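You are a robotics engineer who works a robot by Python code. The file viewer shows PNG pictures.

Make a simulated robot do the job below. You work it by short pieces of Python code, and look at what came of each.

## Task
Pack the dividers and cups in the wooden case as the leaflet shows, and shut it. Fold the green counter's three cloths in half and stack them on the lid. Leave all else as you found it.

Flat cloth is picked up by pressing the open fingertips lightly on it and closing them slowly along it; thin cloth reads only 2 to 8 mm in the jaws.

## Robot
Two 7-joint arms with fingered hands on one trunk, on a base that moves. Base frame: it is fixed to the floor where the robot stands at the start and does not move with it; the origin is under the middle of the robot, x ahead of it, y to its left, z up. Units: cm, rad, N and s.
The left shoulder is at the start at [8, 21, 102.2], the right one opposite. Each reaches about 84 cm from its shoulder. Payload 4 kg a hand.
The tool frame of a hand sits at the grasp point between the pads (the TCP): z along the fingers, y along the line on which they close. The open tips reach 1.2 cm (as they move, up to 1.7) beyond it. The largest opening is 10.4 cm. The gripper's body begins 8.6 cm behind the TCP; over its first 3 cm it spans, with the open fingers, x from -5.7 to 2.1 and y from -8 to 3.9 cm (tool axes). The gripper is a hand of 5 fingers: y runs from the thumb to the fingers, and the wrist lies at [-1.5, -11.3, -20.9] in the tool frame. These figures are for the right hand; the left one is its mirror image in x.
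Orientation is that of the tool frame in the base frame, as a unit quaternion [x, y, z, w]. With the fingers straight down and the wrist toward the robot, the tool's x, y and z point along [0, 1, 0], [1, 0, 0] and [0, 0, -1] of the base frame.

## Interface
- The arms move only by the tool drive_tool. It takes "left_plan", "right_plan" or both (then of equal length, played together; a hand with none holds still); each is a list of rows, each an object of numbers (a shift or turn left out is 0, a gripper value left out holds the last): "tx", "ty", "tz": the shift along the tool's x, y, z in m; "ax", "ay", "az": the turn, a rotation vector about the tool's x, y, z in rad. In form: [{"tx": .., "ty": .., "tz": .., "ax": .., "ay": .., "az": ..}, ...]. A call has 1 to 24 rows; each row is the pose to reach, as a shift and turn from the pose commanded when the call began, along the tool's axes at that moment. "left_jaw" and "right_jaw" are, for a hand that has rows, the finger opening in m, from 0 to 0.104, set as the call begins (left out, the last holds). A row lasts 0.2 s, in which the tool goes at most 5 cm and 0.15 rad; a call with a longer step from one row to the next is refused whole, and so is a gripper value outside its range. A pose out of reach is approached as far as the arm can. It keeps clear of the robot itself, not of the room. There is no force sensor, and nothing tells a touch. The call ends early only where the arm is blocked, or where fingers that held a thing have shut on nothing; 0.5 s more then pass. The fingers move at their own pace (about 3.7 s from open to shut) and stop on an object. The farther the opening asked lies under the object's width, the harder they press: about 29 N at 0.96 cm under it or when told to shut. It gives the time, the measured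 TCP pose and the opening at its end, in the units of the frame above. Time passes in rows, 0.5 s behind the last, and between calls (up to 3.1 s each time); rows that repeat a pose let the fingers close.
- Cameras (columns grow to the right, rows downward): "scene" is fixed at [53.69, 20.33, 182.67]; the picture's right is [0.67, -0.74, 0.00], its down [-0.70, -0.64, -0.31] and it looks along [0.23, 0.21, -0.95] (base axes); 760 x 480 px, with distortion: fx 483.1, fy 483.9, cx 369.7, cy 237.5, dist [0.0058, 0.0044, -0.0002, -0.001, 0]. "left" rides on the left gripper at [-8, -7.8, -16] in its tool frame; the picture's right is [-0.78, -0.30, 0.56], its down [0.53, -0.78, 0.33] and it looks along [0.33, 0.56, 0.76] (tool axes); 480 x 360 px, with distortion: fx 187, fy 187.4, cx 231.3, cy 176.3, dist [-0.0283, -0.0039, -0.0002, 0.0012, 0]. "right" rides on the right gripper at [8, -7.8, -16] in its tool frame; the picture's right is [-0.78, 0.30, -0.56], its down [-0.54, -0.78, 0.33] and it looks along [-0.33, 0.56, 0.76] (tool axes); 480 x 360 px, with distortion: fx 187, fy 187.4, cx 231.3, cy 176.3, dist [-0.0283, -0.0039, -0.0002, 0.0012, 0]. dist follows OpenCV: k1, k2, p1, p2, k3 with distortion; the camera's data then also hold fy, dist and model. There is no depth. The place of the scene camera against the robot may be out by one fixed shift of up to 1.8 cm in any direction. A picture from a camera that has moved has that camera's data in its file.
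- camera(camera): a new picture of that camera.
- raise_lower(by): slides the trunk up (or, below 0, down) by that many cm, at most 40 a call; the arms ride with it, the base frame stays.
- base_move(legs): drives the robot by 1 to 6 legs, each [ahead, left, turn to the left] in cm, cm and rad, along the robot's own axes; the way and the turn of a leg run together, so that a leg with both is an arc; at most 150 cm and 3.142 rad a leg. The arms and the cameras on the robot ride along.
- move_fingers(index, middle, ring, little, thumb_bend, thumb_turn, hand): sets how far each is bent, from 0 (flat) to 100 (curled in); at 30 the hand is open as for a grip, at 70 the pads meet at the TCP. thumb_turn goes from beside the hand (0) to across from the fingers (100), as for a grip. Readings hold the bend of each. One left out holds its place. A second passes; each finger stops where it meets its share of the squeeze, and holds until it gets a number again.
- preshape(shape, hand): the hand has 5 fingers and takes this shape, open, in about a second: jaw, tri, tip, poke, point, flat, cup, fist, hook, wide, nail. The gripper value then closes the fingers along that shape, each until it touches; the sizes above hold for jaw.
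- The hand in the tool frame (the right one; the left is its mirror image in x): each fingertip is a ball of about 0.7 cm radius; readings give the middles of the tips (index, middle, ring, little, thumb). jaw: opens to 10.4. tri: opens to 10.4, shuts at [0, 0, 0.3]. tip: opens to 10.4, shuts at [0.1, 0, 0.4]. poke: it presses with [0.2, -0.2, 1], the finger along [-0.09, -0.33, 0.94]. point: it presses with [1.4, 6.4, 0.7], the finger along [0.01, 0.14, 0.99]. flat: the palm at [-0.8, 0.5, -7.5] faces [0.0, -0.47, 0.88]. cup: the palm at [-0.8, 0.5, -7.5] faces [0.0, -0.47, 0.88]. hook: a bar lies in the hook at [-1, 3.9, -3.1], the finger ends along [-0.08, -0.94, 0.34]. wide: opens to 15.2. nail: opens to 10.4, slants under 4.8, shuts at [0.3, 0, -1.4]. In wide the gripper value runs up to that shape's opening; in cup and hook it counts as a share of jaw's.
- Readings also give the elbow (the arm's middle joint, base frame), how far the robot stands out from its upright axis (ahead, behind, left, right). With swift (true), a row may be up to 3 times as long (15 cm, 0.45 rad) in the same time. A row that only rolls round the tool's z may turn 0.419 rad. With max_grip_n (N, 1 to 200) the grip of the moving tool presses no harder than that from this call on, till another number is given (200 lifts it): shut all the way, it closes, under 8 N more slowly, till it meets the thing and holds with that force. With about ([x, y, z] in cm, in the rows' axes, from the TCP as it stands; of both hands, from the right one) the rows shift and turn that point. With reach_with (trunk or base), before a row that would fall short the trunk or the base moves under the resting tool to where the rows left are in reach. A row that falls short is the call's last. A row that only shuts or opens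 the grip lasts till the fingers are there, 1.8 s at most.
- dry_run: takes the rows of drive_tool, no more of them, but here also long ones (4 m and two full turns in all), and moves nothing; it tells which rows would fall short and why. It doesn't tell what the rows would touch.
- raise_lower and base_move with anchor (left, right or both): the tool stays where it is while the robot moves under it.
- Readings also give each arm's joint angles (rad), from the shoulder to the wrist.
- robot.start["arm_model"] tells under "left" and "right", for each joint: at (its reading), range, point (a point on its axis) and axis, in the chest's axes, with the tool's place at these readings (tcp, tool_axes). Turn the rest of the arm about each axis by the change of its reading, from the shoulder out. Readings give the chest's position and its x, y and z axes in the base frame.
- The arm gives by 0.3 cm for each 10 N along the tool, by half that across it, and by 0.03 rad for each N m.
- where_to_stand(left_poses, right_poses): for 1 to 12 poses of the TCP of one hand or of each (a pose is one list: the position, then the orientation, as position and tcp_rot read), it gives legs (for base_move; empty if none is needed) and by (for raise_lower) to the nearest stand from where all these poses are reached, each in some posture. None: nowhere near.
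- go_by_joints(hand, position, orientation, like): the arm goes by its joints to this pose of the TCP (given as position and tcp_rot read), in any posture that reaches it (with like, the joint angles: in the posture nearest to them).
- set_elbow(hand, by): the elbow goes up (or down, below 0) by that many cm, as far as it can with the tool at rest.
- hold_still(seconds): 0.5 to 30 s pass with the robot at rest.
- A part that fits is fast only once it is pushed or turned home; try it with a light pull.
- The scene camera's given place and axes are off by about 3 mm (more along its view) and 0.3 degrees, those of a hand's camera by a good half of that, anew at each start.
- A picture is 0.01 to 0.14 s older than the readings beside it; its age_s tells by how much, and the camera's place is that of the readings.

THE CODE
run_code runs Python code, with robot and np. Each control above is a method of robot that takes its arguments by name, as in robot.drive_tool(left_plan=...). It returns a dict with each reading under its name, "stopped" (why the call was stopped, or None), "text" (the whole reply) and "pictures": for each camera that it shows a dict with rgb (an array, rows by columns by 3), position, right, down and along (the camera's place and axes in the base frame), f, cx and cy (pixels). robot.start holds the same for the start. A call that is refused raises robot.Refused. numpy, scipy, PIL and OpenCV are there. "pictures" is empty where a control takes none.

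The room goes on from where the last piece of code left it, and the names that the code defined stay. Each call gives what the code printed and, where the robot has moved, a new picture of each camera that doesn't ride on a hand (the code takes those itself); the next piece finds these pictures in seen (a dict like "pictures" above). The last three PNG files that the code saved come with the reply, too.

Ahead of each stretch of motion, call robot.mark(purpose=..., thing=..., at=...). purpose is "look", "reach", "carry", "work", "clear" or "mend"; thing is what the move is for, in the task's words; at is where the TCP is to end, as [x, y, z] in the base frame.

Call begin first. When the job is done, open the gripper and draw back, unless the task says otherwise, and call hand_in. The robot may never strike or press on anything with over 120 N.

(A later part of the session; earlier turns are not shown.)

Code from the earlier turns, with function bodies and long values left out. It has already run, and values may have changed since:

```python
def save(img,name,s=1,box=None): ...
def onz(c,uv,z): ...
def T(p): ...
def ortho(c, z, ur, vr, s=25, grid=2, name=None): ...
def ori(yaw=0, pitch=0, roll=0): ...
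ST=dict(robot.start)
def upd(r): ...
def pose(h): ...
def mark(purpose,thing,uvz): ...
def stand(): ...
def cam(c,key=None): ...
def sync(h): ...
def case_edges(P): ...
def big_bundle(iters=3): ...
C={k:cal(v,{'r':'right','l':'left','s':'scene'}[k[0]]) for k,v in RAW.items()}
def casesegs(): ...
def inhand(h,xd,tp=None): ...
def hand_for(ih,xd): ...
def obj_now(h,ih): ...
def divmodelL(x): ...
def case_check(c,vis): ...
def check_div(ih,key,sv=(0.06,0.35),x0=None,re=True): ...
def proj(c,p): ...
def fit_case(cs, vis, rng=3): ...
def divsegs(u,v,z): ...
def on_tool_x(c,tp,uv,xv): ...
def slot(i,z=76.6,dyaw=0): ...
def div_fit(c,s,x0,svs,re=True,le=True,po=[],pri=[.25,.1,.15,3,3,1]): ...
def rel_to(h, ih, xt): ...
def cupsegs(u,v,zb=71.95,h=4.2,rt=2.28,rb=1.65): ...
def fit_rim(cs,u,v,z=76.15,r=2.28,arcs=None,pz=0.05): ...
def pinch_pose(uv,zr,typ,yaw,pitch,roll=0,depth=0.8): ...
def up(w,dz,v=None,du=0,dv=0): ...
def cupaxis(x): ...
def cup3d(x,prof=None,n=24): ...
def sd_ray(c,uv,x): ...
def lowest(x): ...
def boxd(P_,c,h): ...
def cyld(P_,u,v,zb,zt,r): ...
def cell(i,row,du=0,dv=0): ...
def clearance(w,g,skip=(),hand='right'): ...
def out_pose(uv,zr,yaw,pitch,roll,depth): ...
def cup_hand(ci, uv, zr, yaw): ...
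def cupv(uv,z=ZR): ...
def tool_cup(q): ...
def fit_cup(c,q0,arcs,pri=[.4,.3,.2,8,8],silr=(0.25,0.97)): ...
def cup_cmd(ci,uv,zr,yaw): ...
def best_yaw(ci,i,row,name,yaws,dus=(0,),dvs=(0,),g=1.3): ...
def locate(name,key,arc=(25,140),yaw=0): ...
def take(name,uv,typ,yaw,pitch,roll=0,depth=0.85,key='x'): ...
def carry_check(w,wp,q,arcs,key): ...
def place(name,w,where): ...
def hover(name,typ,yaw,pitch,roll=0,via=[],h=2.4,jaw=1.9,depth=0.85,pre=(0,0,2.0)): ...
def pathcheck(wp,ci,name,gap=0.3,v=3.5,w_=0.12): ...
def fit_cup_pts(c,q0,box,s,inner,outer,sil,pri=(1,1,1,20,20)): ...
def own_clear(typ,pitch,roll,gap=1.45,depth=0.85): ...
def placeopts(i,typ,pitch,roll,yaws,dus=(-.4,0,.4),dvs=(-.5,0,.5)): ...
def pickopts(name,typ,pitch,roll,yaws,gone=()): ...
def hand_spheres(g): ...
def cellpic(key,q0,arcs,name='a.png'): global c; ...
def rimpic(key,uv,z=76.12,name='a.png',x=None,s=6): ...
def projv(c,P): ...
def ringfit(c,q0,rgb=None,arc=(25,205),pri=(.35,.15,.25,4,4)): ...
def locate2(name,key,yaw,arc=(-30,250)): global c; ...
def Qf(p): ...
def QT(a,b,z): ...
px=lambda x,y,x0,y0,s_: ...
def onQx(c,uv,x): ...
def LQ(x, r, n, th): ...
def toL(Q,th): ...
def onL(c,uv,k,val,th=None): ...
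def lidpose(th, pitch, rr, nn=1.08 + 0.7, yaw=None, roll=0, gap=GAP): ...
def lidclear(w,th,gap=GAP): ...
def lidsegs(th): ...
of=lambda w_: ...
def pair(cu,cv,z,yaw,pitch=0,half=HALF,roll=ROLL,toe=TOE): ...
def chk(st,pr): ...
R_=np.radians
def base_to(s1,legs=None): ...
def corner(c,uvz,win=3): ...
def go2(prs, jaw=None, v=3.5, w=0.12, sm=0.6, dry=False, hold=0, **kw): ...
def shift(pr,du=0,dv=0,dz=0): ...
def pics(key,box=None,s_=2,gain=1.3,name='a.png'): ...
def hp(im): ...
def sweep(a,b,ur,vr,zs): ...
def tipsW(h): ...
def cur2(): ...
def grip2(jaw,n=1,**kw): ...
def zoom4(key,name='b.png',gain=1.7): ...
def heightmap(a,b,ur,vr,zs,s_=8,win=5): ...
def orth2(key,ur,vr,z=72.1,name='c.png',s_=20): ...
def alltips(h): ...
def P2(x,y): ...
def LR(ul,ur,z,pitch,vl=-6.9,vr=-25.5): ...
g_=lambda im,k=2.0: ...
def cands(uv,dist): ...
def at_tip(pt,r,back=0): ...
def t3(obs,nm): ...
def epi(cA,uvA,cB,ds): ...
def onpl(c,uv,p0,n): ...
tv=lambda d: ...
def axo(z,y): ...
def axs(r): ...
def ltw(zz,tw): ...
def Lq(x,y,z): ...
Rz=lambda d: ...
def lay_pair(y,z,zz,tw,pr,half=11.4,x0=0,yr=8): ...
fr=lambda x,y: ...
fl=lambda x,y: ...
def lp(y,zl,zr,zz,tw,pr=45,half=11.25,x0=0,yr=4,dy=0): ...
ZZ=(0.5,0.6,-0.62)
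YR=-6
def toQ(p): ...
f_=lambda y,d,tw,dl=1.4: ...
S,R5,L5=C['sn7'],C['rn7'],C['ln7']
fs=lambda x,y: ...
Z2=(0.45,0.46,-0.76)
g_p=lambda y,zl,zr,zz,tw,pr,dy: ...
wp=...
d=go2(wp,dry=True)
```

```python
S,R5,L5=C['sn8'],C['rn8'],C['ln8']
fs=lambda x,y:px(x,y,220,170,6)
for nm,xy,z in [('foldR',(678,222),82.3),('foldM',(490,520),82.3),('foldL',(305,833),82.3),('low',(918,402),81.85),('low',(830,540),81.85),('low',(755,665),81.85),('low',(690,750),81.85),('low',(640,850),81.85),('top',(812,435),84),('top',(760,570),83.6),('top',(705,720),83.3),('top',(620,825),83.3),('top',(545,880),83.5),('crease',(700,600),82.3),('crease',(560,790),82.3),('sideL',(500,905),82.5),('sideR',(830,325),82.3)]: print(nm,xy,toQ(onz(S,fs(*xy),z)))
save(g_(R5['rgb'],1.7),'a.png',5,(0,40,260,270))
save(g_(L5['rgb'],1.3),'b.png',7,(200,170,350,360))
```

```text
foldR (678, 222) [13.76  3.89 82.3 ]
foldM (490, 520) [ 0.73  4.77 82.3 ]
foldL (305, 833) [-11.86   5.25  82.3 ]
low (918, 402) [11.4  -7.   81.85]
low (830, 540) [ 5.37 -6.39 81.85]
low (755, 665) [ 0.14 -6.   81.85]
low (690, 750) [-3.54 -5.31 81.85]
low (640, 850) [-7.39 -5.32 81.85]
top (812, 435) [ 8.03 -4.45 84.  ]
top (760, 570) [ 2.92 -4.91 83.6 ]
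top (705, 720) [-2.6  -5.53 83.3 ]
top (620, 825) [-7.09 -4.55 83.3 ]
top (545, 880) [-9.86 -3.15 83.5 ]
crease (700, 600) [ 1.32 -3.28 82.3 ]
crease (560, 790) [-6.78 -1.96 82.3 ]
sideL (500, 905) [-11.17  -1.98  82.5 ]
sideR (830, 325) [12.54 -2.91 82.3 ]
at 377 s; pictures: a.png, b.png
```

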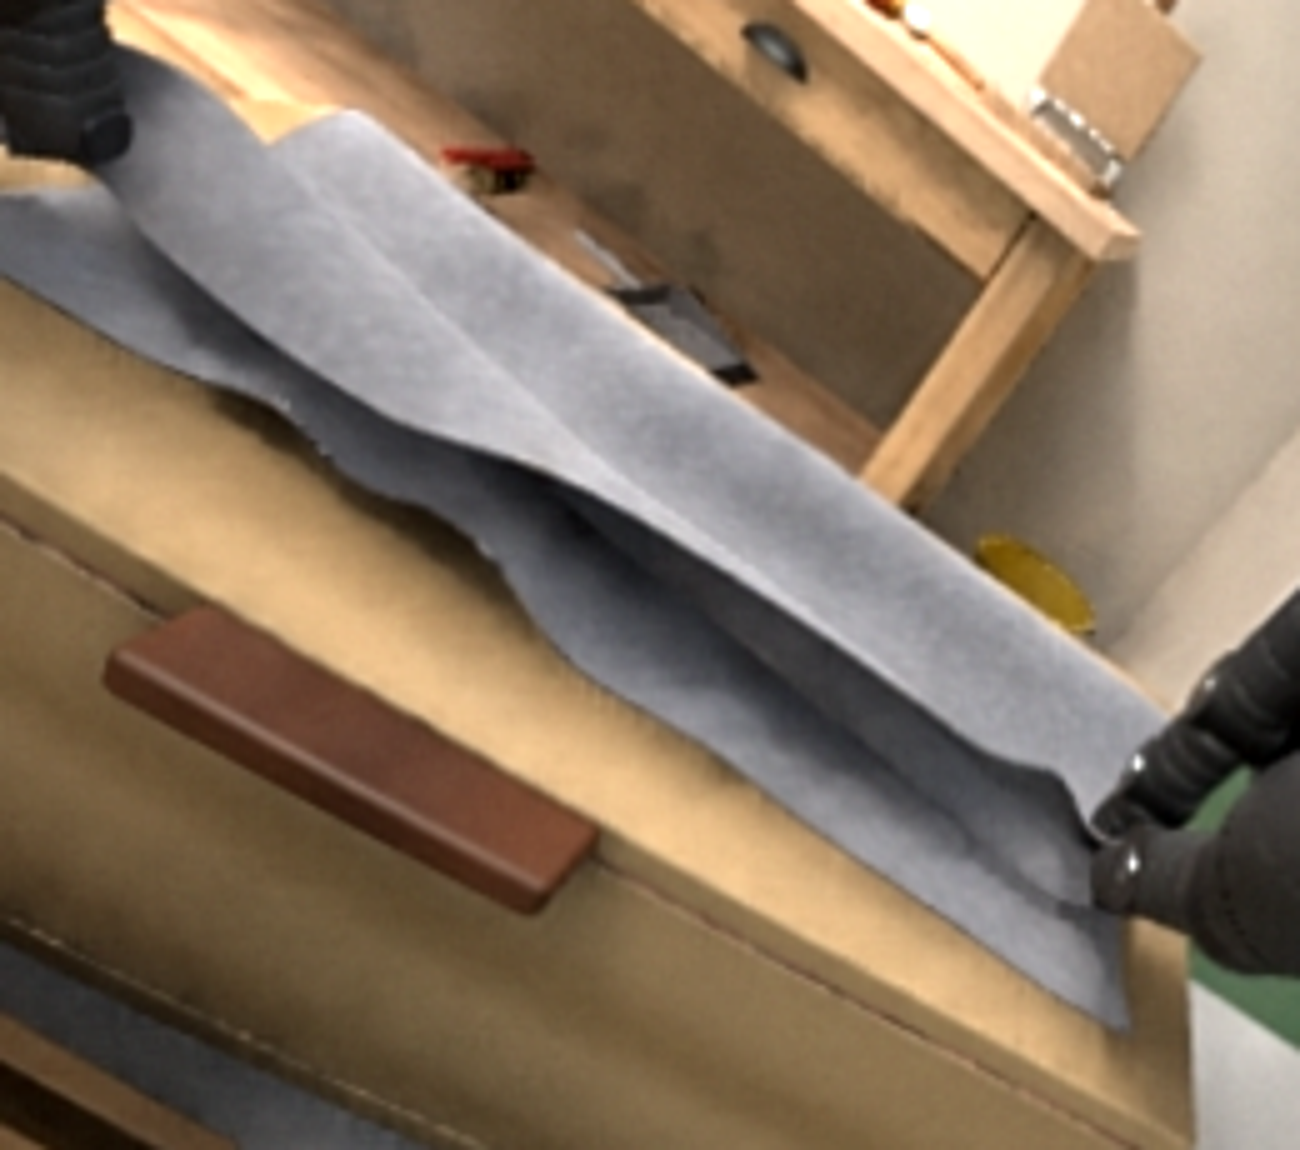

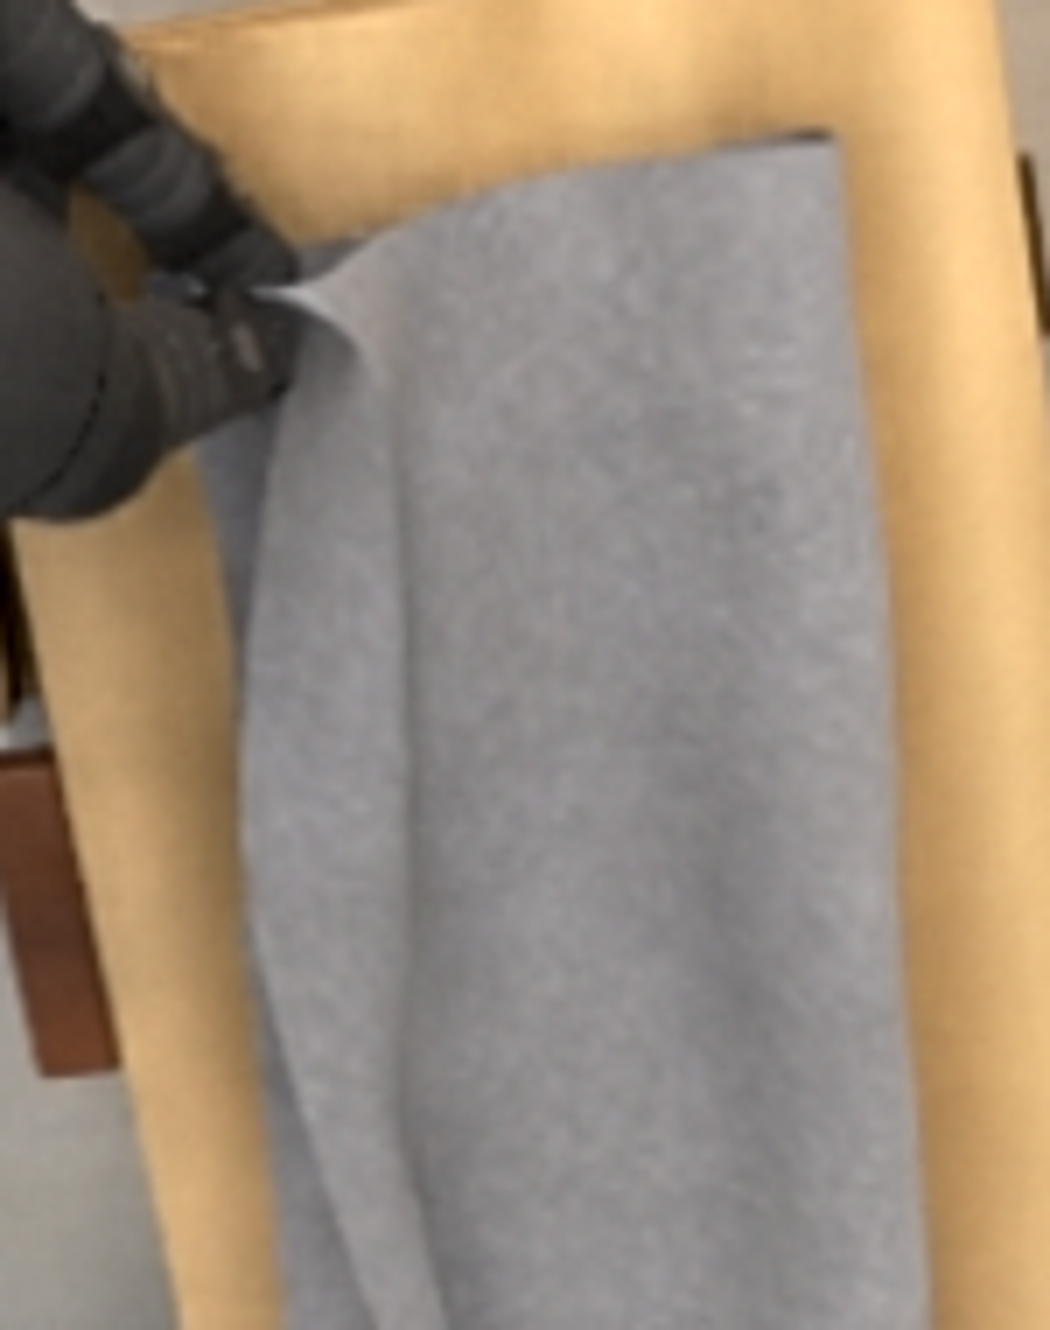

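```python
cu=cur2()
def back(pr,d,dz=0,out=0):
    o={}
    for h,sg in (('left',-1),('right',1)):
        p,r_=pr[h];o[h]=(p-d*axs(r_)[2]+np.array([sg*out,0,dz]),r_)
    return o
b1=shift(back(cu,1.0),0,-0.5,0);b2=shift(back(cu,3.0,0,0.5),0,-1.0,0)
e_={'left':(Lq(-17,-12,95),ltw((0.4,0.55,-0.73),125)),'right':(Lq(12,-15,94),ori(88,30,0))}
d=go2([b1,b2,e_],dry=True)
mark('clear','grey cloth',e_['right'][0])
r=grip2(1.8,1)
r=go2([(b1,0.6),(b2,1.0),(e_,3)])
pics('n9');C['sn9']=cam('scene','sn9')
save(g_(C['sn9']['rgb'],1.5),'b.png',6,(220,170,420,390))
```

```text
DRY 7 rows: every row is in reach
left uvz [ 4.92 15.52 83.91] ypr [-162.59  -36.96  -17.91] gap 2.1 elbow [ -9.97 -18.6  100.3 ] q [-1.241, 1.183, 1.241, 1.267, -1.3, -1.599, 2.618] t 377.9
   err [-0.07 -0.03  0.01] [ 0.22 -0.11  0.2 ]
right uvz [27.49 16.02 83.97] ypr [96.25 32.06  0.08] gap 1.74 elbow [  5.98 -18.1   86.2 ] q [-0.028, 0.583, 0.586, 1.344, 0.778, -1.302, -1.171] t 377.9
   err [-0.01 -0.02  0.07] [-0.06 -0.05  0.21]
left uvz [-0.38  7.11 94.98] ypr [171.28 -22.8  -37.32] gap 2.1 elbow [-14.69 -27.13  98.2 ] q [-1.607, 1.122, 1.009, 1.607, -1.644, -1.785, 2.302] t 380.4
   err [-0.03  0.   -0.02] [-0.27 -0.04 -0.  ]
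right uvz [28.73  5.85 94.03] ypr [87.88 30.18  0.14] gap 1.74 elbow [  7.27 -18.31  86.4 ] q [0.056, 0.593, 0.628, 1.791, 0.684, -1.641, -0.867] t 380.4
   err [-0.05 -0.05  0.03] [-0.18  0.08  0.1 ]
at 380 s; pictures: scene, a.png, b.png
```

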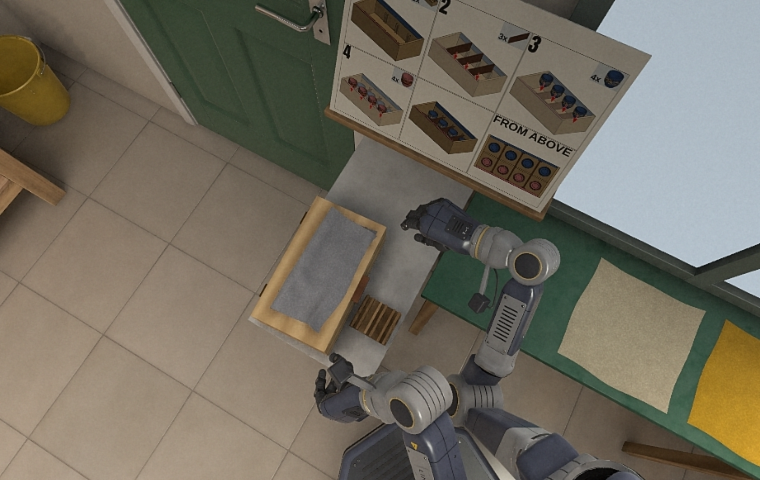

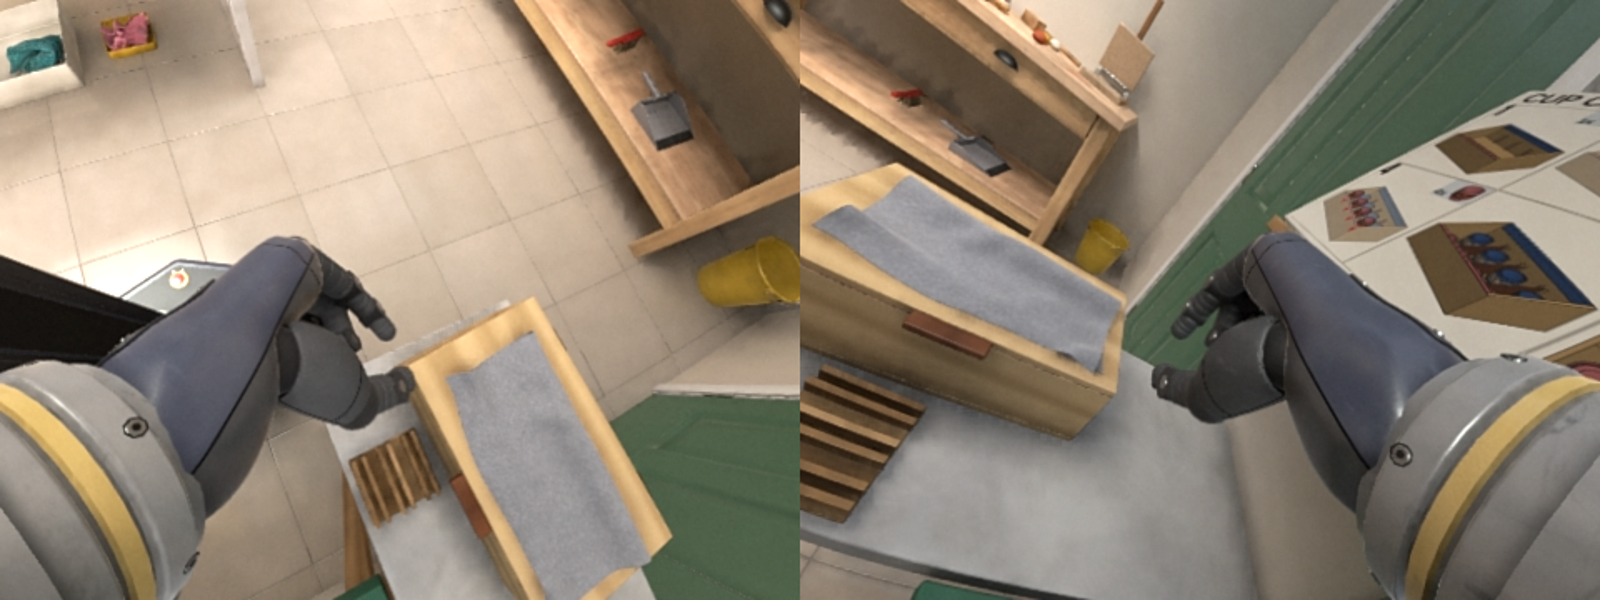

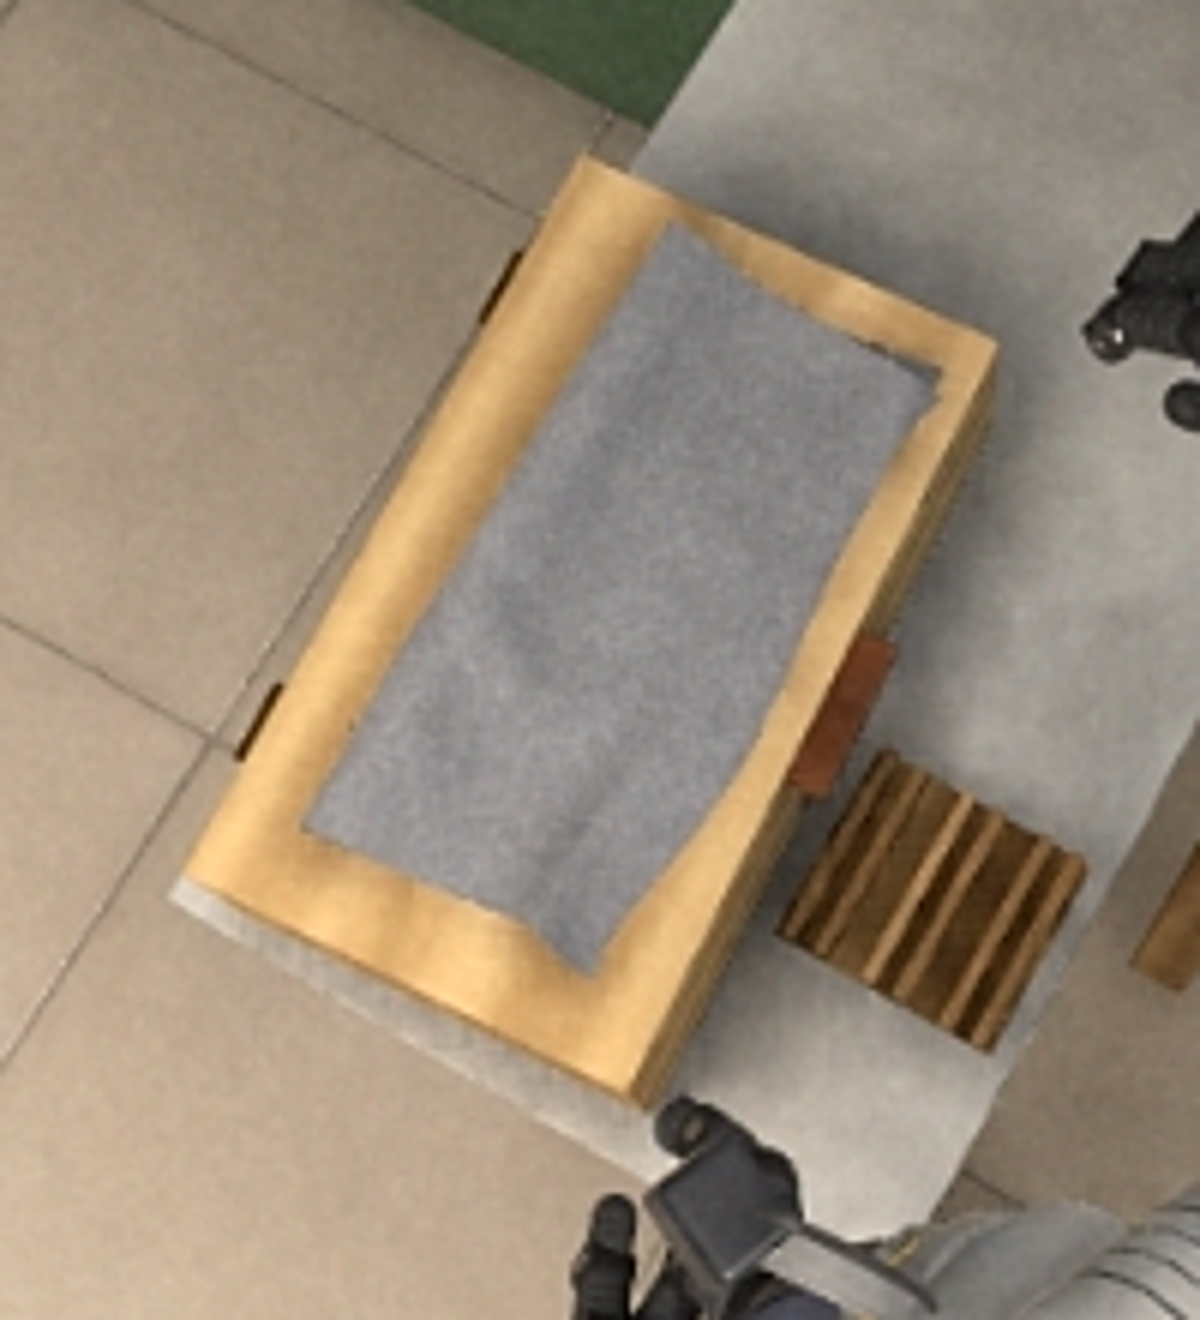

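```python
S,R5,L5=C['sn9'],C['rn9'],C['ln9']
fs=lambda x,y:px(x,y,220,170,6)
for xy in [(673,220),(302,827),(595,978),(940,375),(937,400),(770,720),(490,510),(800,310),(520,920)]: print(xy,toQ(onz(S,fs(*xy),82.0)))
save(g_(R5['rgb'],1.5),'a.png',6,(0,85,220,260))
save(g_(L5['rgb'],1.2),'b.png',7,(240,170,420,360))
t3([(R5,P2(848,205)),(S,fs(520,915))],'ridge')
```

```text
(673, 220) [13.85  4.17 82.  ]
(302, 827) [-11.7    5.52  82.  ]
(595, 978) [-11.93  -5.95  82.  ]
(940, 375) [12.62 -7.3  82.  ]
(937, 400) [11.71 -7.61 82.  ]
(770, 720) [-1.41 -7.37 82.  ]
(490, 510) [ 1.11  5.03 82.  ]
(800, 310) [12.69 -1.62 82.  ]
(520, 920) [-11.29  -2.74  82.  ]
ridge [ 4.68 16.47 82.86] [[2.3, 0.2], [0.2, 1.1]] d 28.6
at 380 s; pictures: a.png, b.png
```

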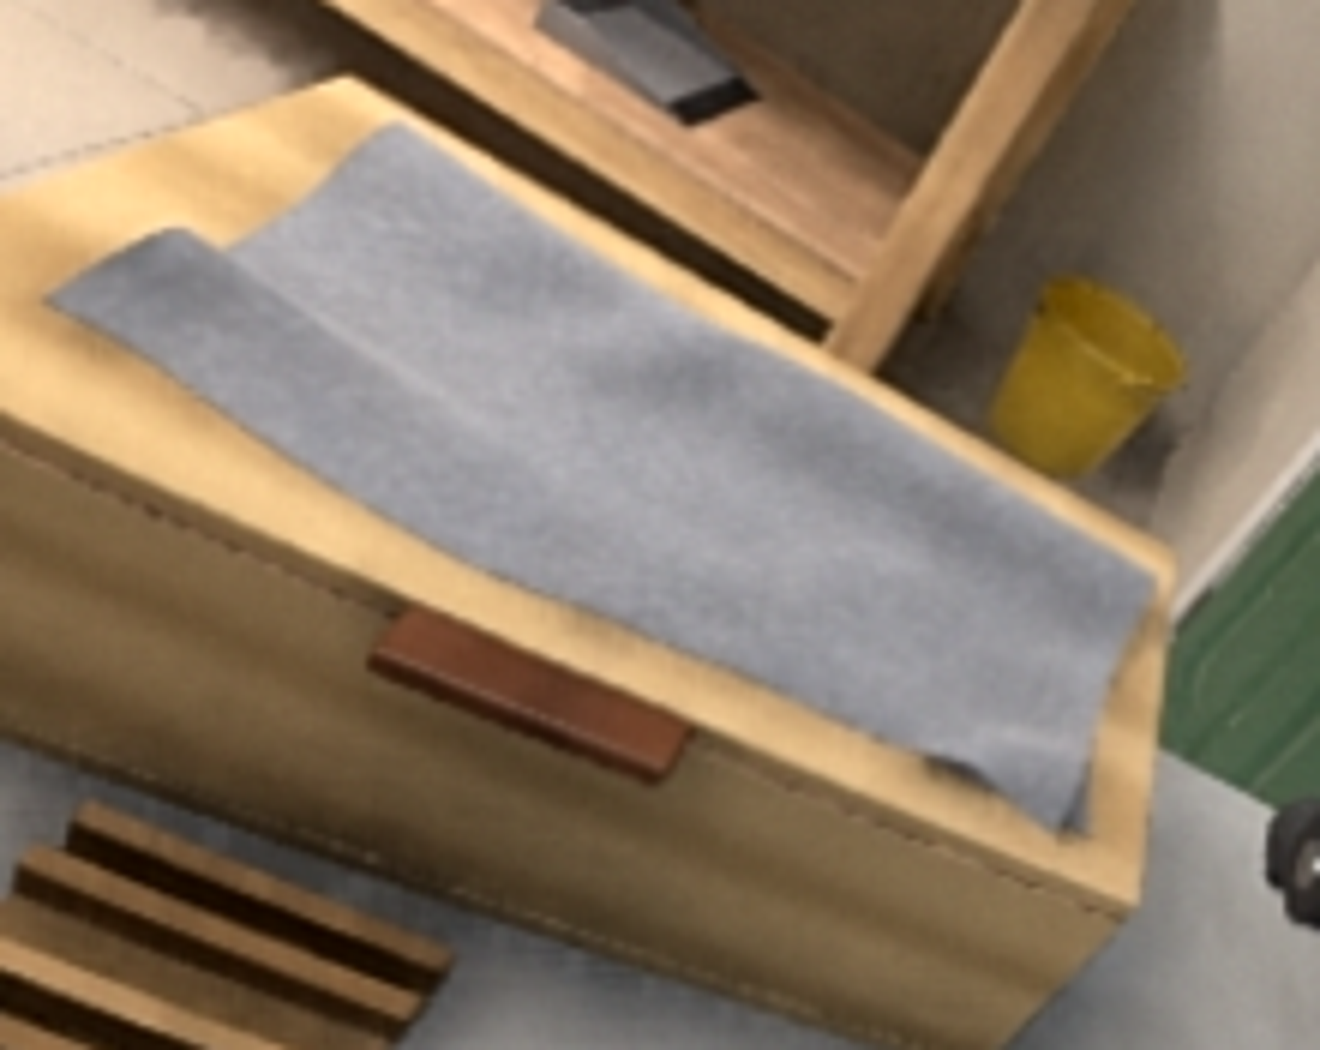

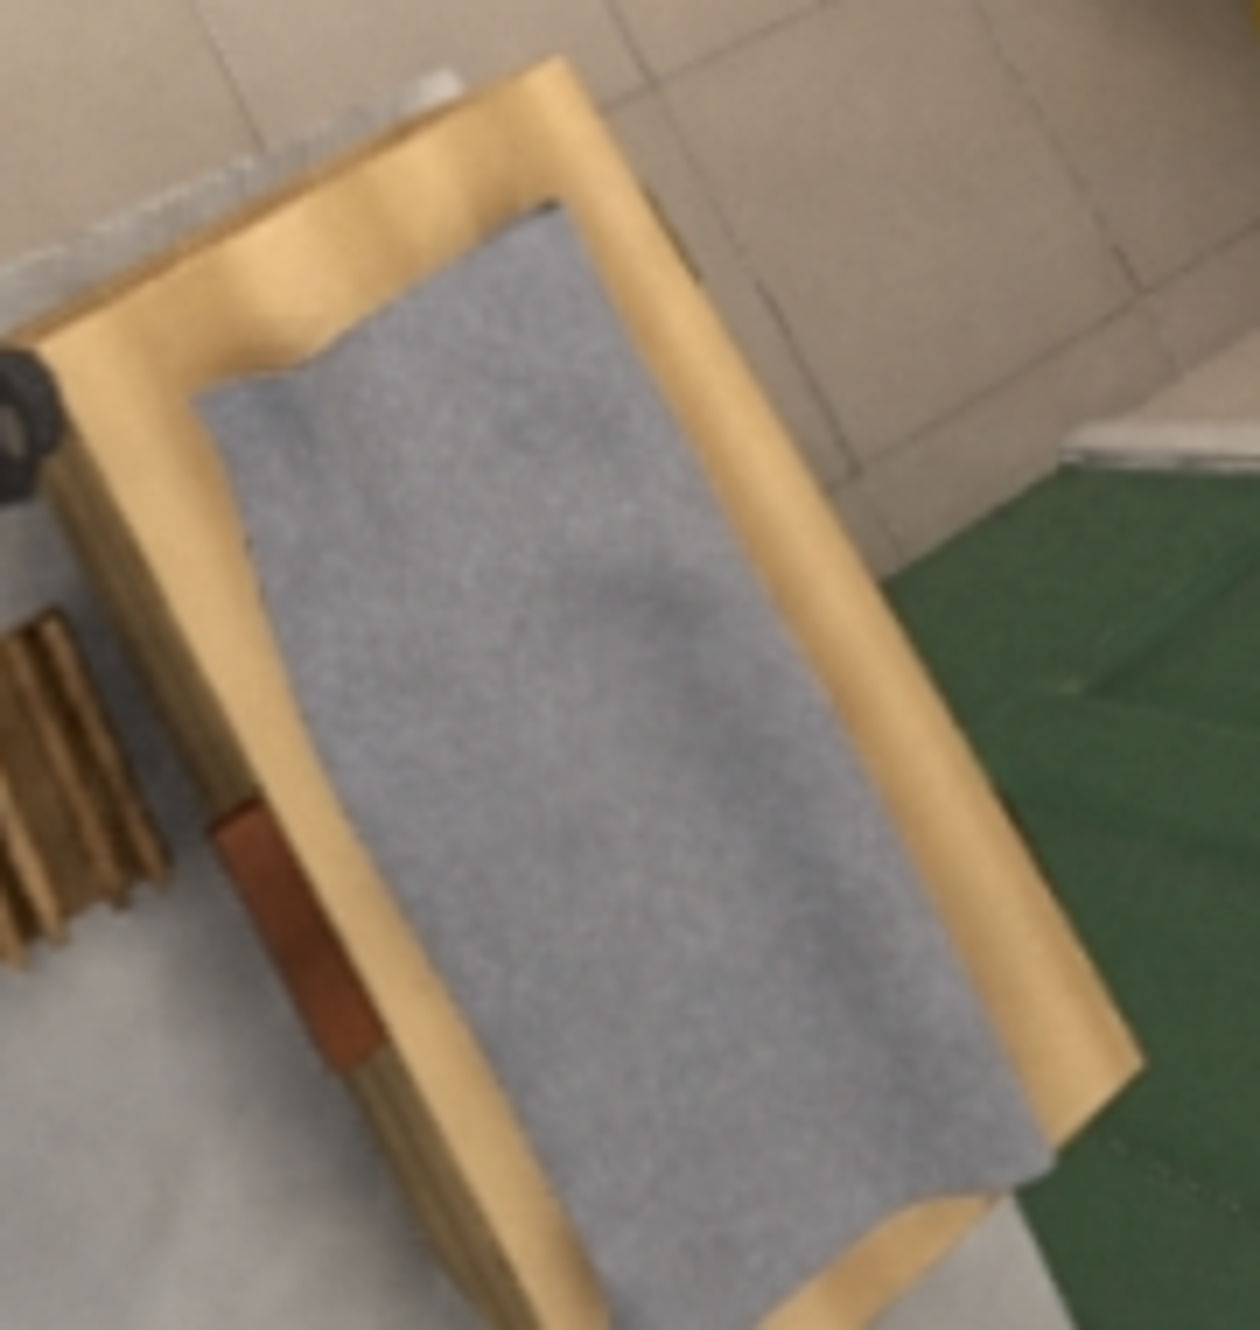

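```python
def rel_pair(ahead,left,z,dyaw,pitch,st=None,**k):
    s=stand() if st is None else st;c,sn=np.cos(s[2]),np.sin(s[2])
    return pair(s[0]+c*ahead-sn*left,s[1]+sn*ahead+c*left,z,np.degrees(s[2])+dyaw,pitch,**k)
cp=rel_pair(49,-5,92,10,10,half=10.5)
print(cp['left'][0],cp['right'][0])
go2([cp],dry=True)
s4=np.array([-21.9,-29.05,R_(-10),112.2])
chk(s4,pair(37,-46.1,73.2,0,3));chk(s4,pair(39,-46.1,73.2,0,0))
```

```text
[-4.28 14.98 92.  ] [15.67  8.43 92.  ]
DRY 18 rows: every row is in reach
    ('l', 0.0, 'marg', 0.98, 'q', [-0.8, 0.6, 0.7, 1.3, -0.4, -1.0, 0.3], 'elb', [-3.0, -23.0, 86.0])
    ('r', 0.0, 'marg', 0.88, 'q', [-0.1, 0.6, 0.2, 1.2, 0.2, -1.1, -0.4], 'elb', [-3.0, -52.0, 86.0])
    ('l', 0.0, 'marg', 0.98, 'q', [-0.8, 0.7, 0.8, 1.2, -0.5, -1.0, 0.2], 'elb', [-1.0, -26.0, 88.0])
    ('r', 0.0, 'marg', 0.87, 'q', [-0.1, 0.7, 0.2, 1.0, 0.2, -1.1, -0.3], 'elb', [-0.0, -52.0, 88.0])
at 380 s; pictures: scene
```

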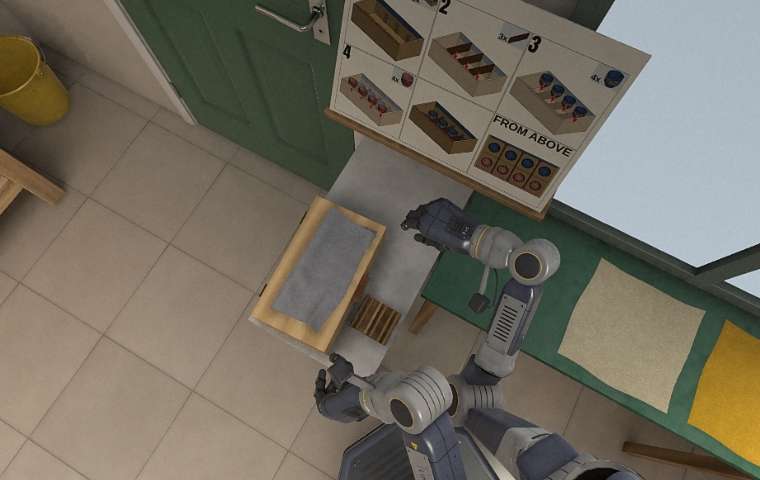

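```python
C['s_ref']=cam('scene','s_ref')
mark('reach','beige cloth',(37,-55.8,74))
for h in ('left','right'): upd(robot.preshape(shape='jaw',hand=h))
r=go2([cp],jaw=2.8,w=0.135)
r=base_to(None,legs=[[0,0,R_(-10)-stand()[2]]])
pics('p0');C['sp0']=cam('scene','sp0')
ortho(C['s_ref'],72.1,(20,58),(-64,-28),25,2,'b.png');
```

```text
left uvz [-4.34 14.97 91.98] ypr [68.9  10.1  -7.98] gap 2.94 elbow [-17.43 -19.69  90.4 ] q [-1.358, 0.791, 1.073, 2.063, -0.719, -1.445, -0.038] t 386.7
   err [-0.06 -0.02 -0.02] [-0.11  0.03 -0.07]
right uvz [15.62  8.42 92.06] ypr [75.11 10.25  7.84] gap 2.63 elbow [  2.49 -18.09  85.7 ] q [-0.271, 0.553, 0.408, 1.983, 0.185, -1.754, -0.257] t 386.7
   err [-0.05 -0.01  0.06] [-0.21 -0.11 -0.32]
None [-21.87 -29.37  -0.16 112.16] -9.259049932297794
left uvz [ 25.51 -31.71  91.97] ypr [-2.18  9.99 -8.02] gap 2.94 elbow [-11.49 -30.47  90.4 ] q [-1.358, 0.791, 1.072, 2.063, -0.721, -1.445, -0.038] t 390.0
right uvz [ 25.76 -52.72  92.05] ypr [ 3.98 10.18  7.9 ] gap 2.63 elbow [ -3.57 -48.93  85.7 ] q [-0.271, 0.553, 0.408, 1.984, 0.187, -1.754, -0.257] t 390.0
at 390 s; pictures: scene, a.png, b.png
```

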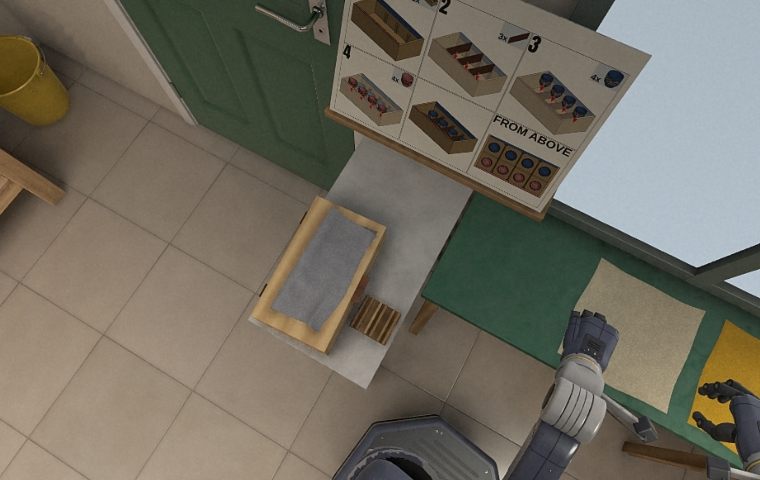

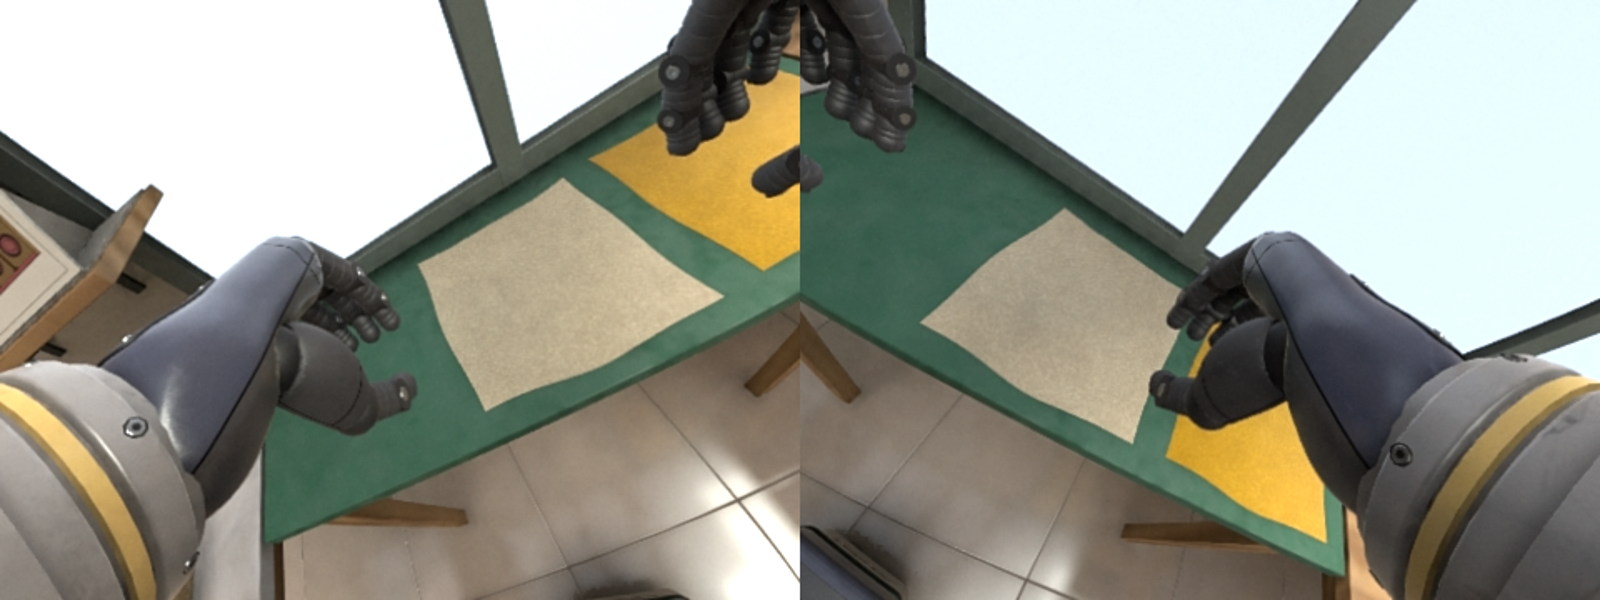

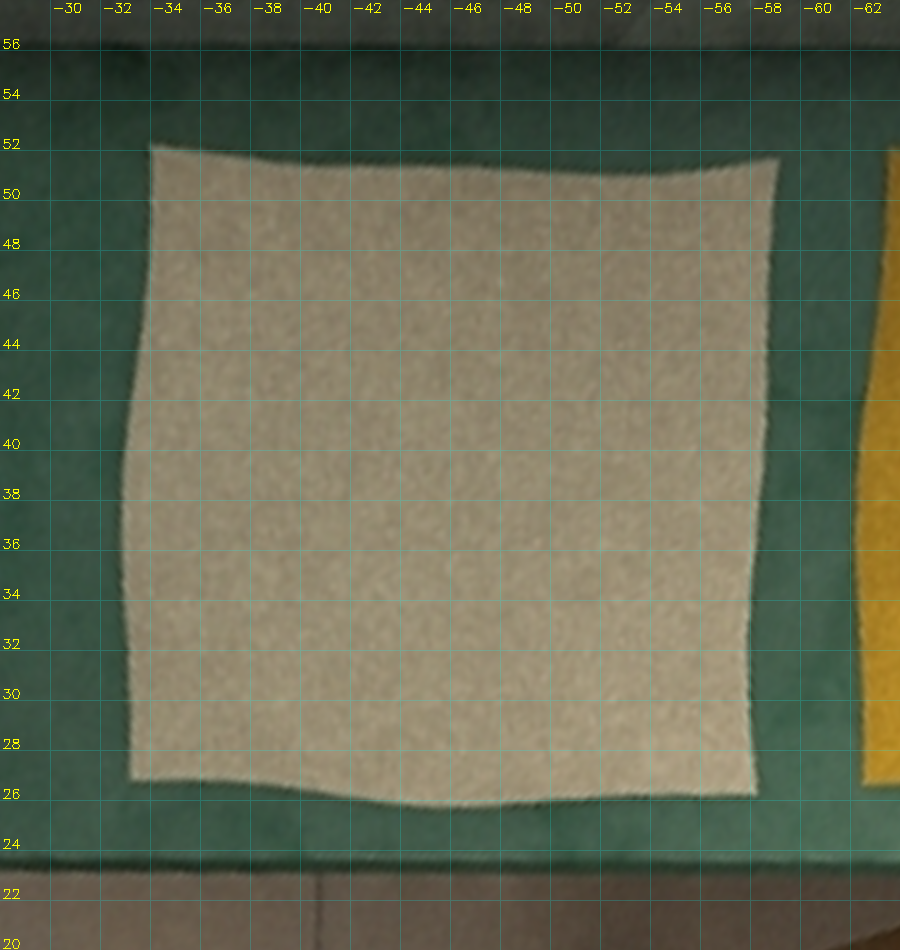

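```python
orth2('p0',(22,56),(-62,-30),72.1,'c.png',24)
for c_,xys in [(C['lp0'],[(418,264),(563,178),(724,295),(485,411)]),(C['rp0'],[(1065,207),(1134,444),(920,322)])]:
    print([T(onz(c_,P2(*xy),72.1)).round(2).tolist() for xy in xys])
t3([(C['lp0'],P2(418,264)),(C['rp0'],P2(1065,207))],'FL');t3([(C['lp0'],P2(724,295)),(C['rp0'],P2(1134,444))],'NR');t3([(C['lp0'],P2(485,411)),(C['rp0'],P2(920,322))],'NL')
print(alltips('left'),alltips('right'),ST['left_fingertips'],ST['right_fingertips'])
```

```text
[[51.94, -33.91, 72.1], [51.34, -58.75, 72.1], [26.28, -58.16, 72.1], [26.69, -32.99, 72.1]]
[[52.16, -33.84, 72.1], [26.18, -58.24, 72.1], [26.71, -33.04, 72.1]]
FL [ 51.9  -33.92  72.25] [[-0.1, -0.2], [-0.2, 0.3]] d 37.8
NR [ 26.33 -58.33  71.8 ] [[0.2, 0.2], [0.1, -0.2]] d 21.0
NL [ 26.76 -32.97  71.92] [[-0.0, -0.0], [-0.0, 0.1]] d 28.2
[[27.51, -32.43, 92.08], [27.83, -30.76, 91.86], [27.75, -29.12, 91.98], [27.97, -27.34, 92.96], [23.44, -31.66, 91.41]] [[27.79, -51.94, 92.12], [27.98, -53.62, 91.89], [27.97, -55.22, 92.06], [28.32, -56.97, 93.14], [23.61, -52.83, 91.36]] [[-0.61, 2.02, 0.33], [1.09, 2.23, 0.36], [2.69, 2.11, -0.01], [4.33, 2.43, -1.19], [-0.01, -2.13, 0.2]] [[0.6, 2.06, 0.38], [-1.11, 2.09, 0.39], [-2.66, 2.0, -0.02], [-4.28, 2.42, -1.27], [0.0, -2.24, 0.3]]
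at 390 s; pictures: c.png
```

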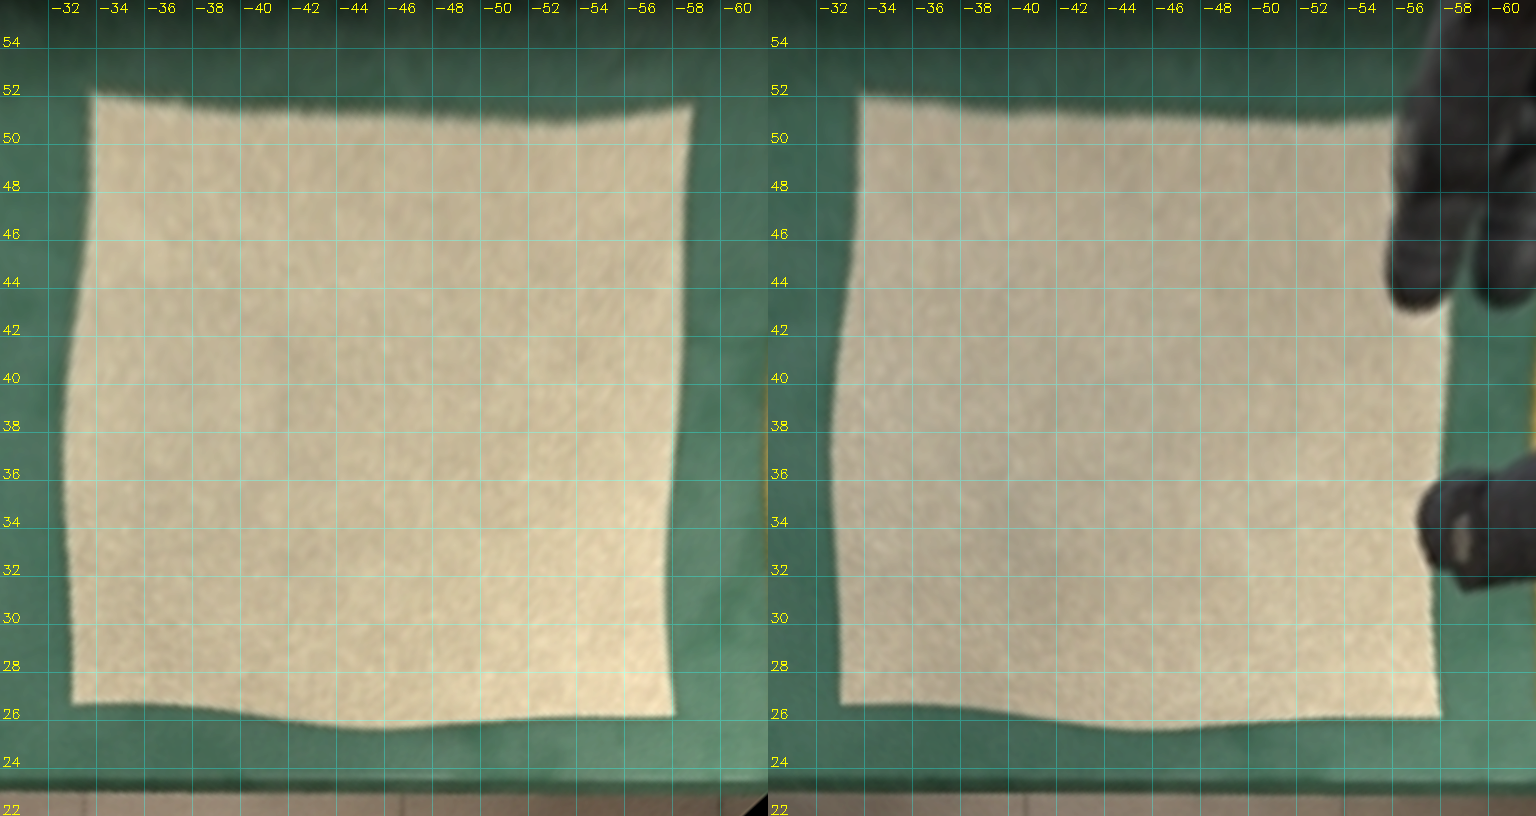

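```python
def PP(ul,ur,zl,zr,pitch,vl=-35.4,vr=-55.7,roll=3.5): return {'left':(np.array([ul,vl,zl]),ori(-3,pitch,-roll)),'right':(np.array([ur,vr,zr]),ori(3,pitch,roll))}
mL,mR=39.3,38.65
D0=PP(mL-1.2,mR-1.2,73.2,73.2,3)
wp=[(shift(D0,-1.5,0,5),3.5),(shift(D0,0,0,1.2),1.5),(D0,0.5)]
d=go2(wp,dry=True)
if 'every row is in reach' in d['text']:
    mark('reach','beige cloth',D0['right'][0])
    r=go2(wp)
    print(alltips('left'),alltips('right'))
    pics('p1');zoom4('p1',gain=1.3)
```

```text
DRY 12 rows: every row is in reach
left uvz [ 38.16 -35.28  73.33] ypr [-2.75  3.16 -3.64] gap 2.98 elbow [ -4.08 -29.16  90.2 ] q [-0.988, 0.777, 1.115, 1.241, -0.686, -0.927, 0.101] t 392.8
   err [0.06 0.12 0.13] [-0.17 -0.12 -0.24]
right uvz [ 37.43 -55.62  73.35] ypr [3.18 3.13 3.47] gap 2.65 elbow [ -2.67 -49.86  86.1 ] q [-0.204, 0.581, 0.367, 1.211, 0.103, -1.122, -0.382] t 392.8
   err [-0.02  0.08  0.15] [-0.12 -0.02 -0.19]
[[40.16, -36.0, 73.15], [40.46, -34.32, 73.03], [40.41, -32.7, 73.29], [40.75, -31.0, 74.38], [35.99, -35.12, 72.9]] [[39.47, -54.88, 73.12], [39.6, -56.58, 73.01], [39.58, -58.16, 73.32], [40.03, -59.83, 74.49], [35.21, -55.72, 72.93]]
at 393 s; pictures: scene, a.png, b.png
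```

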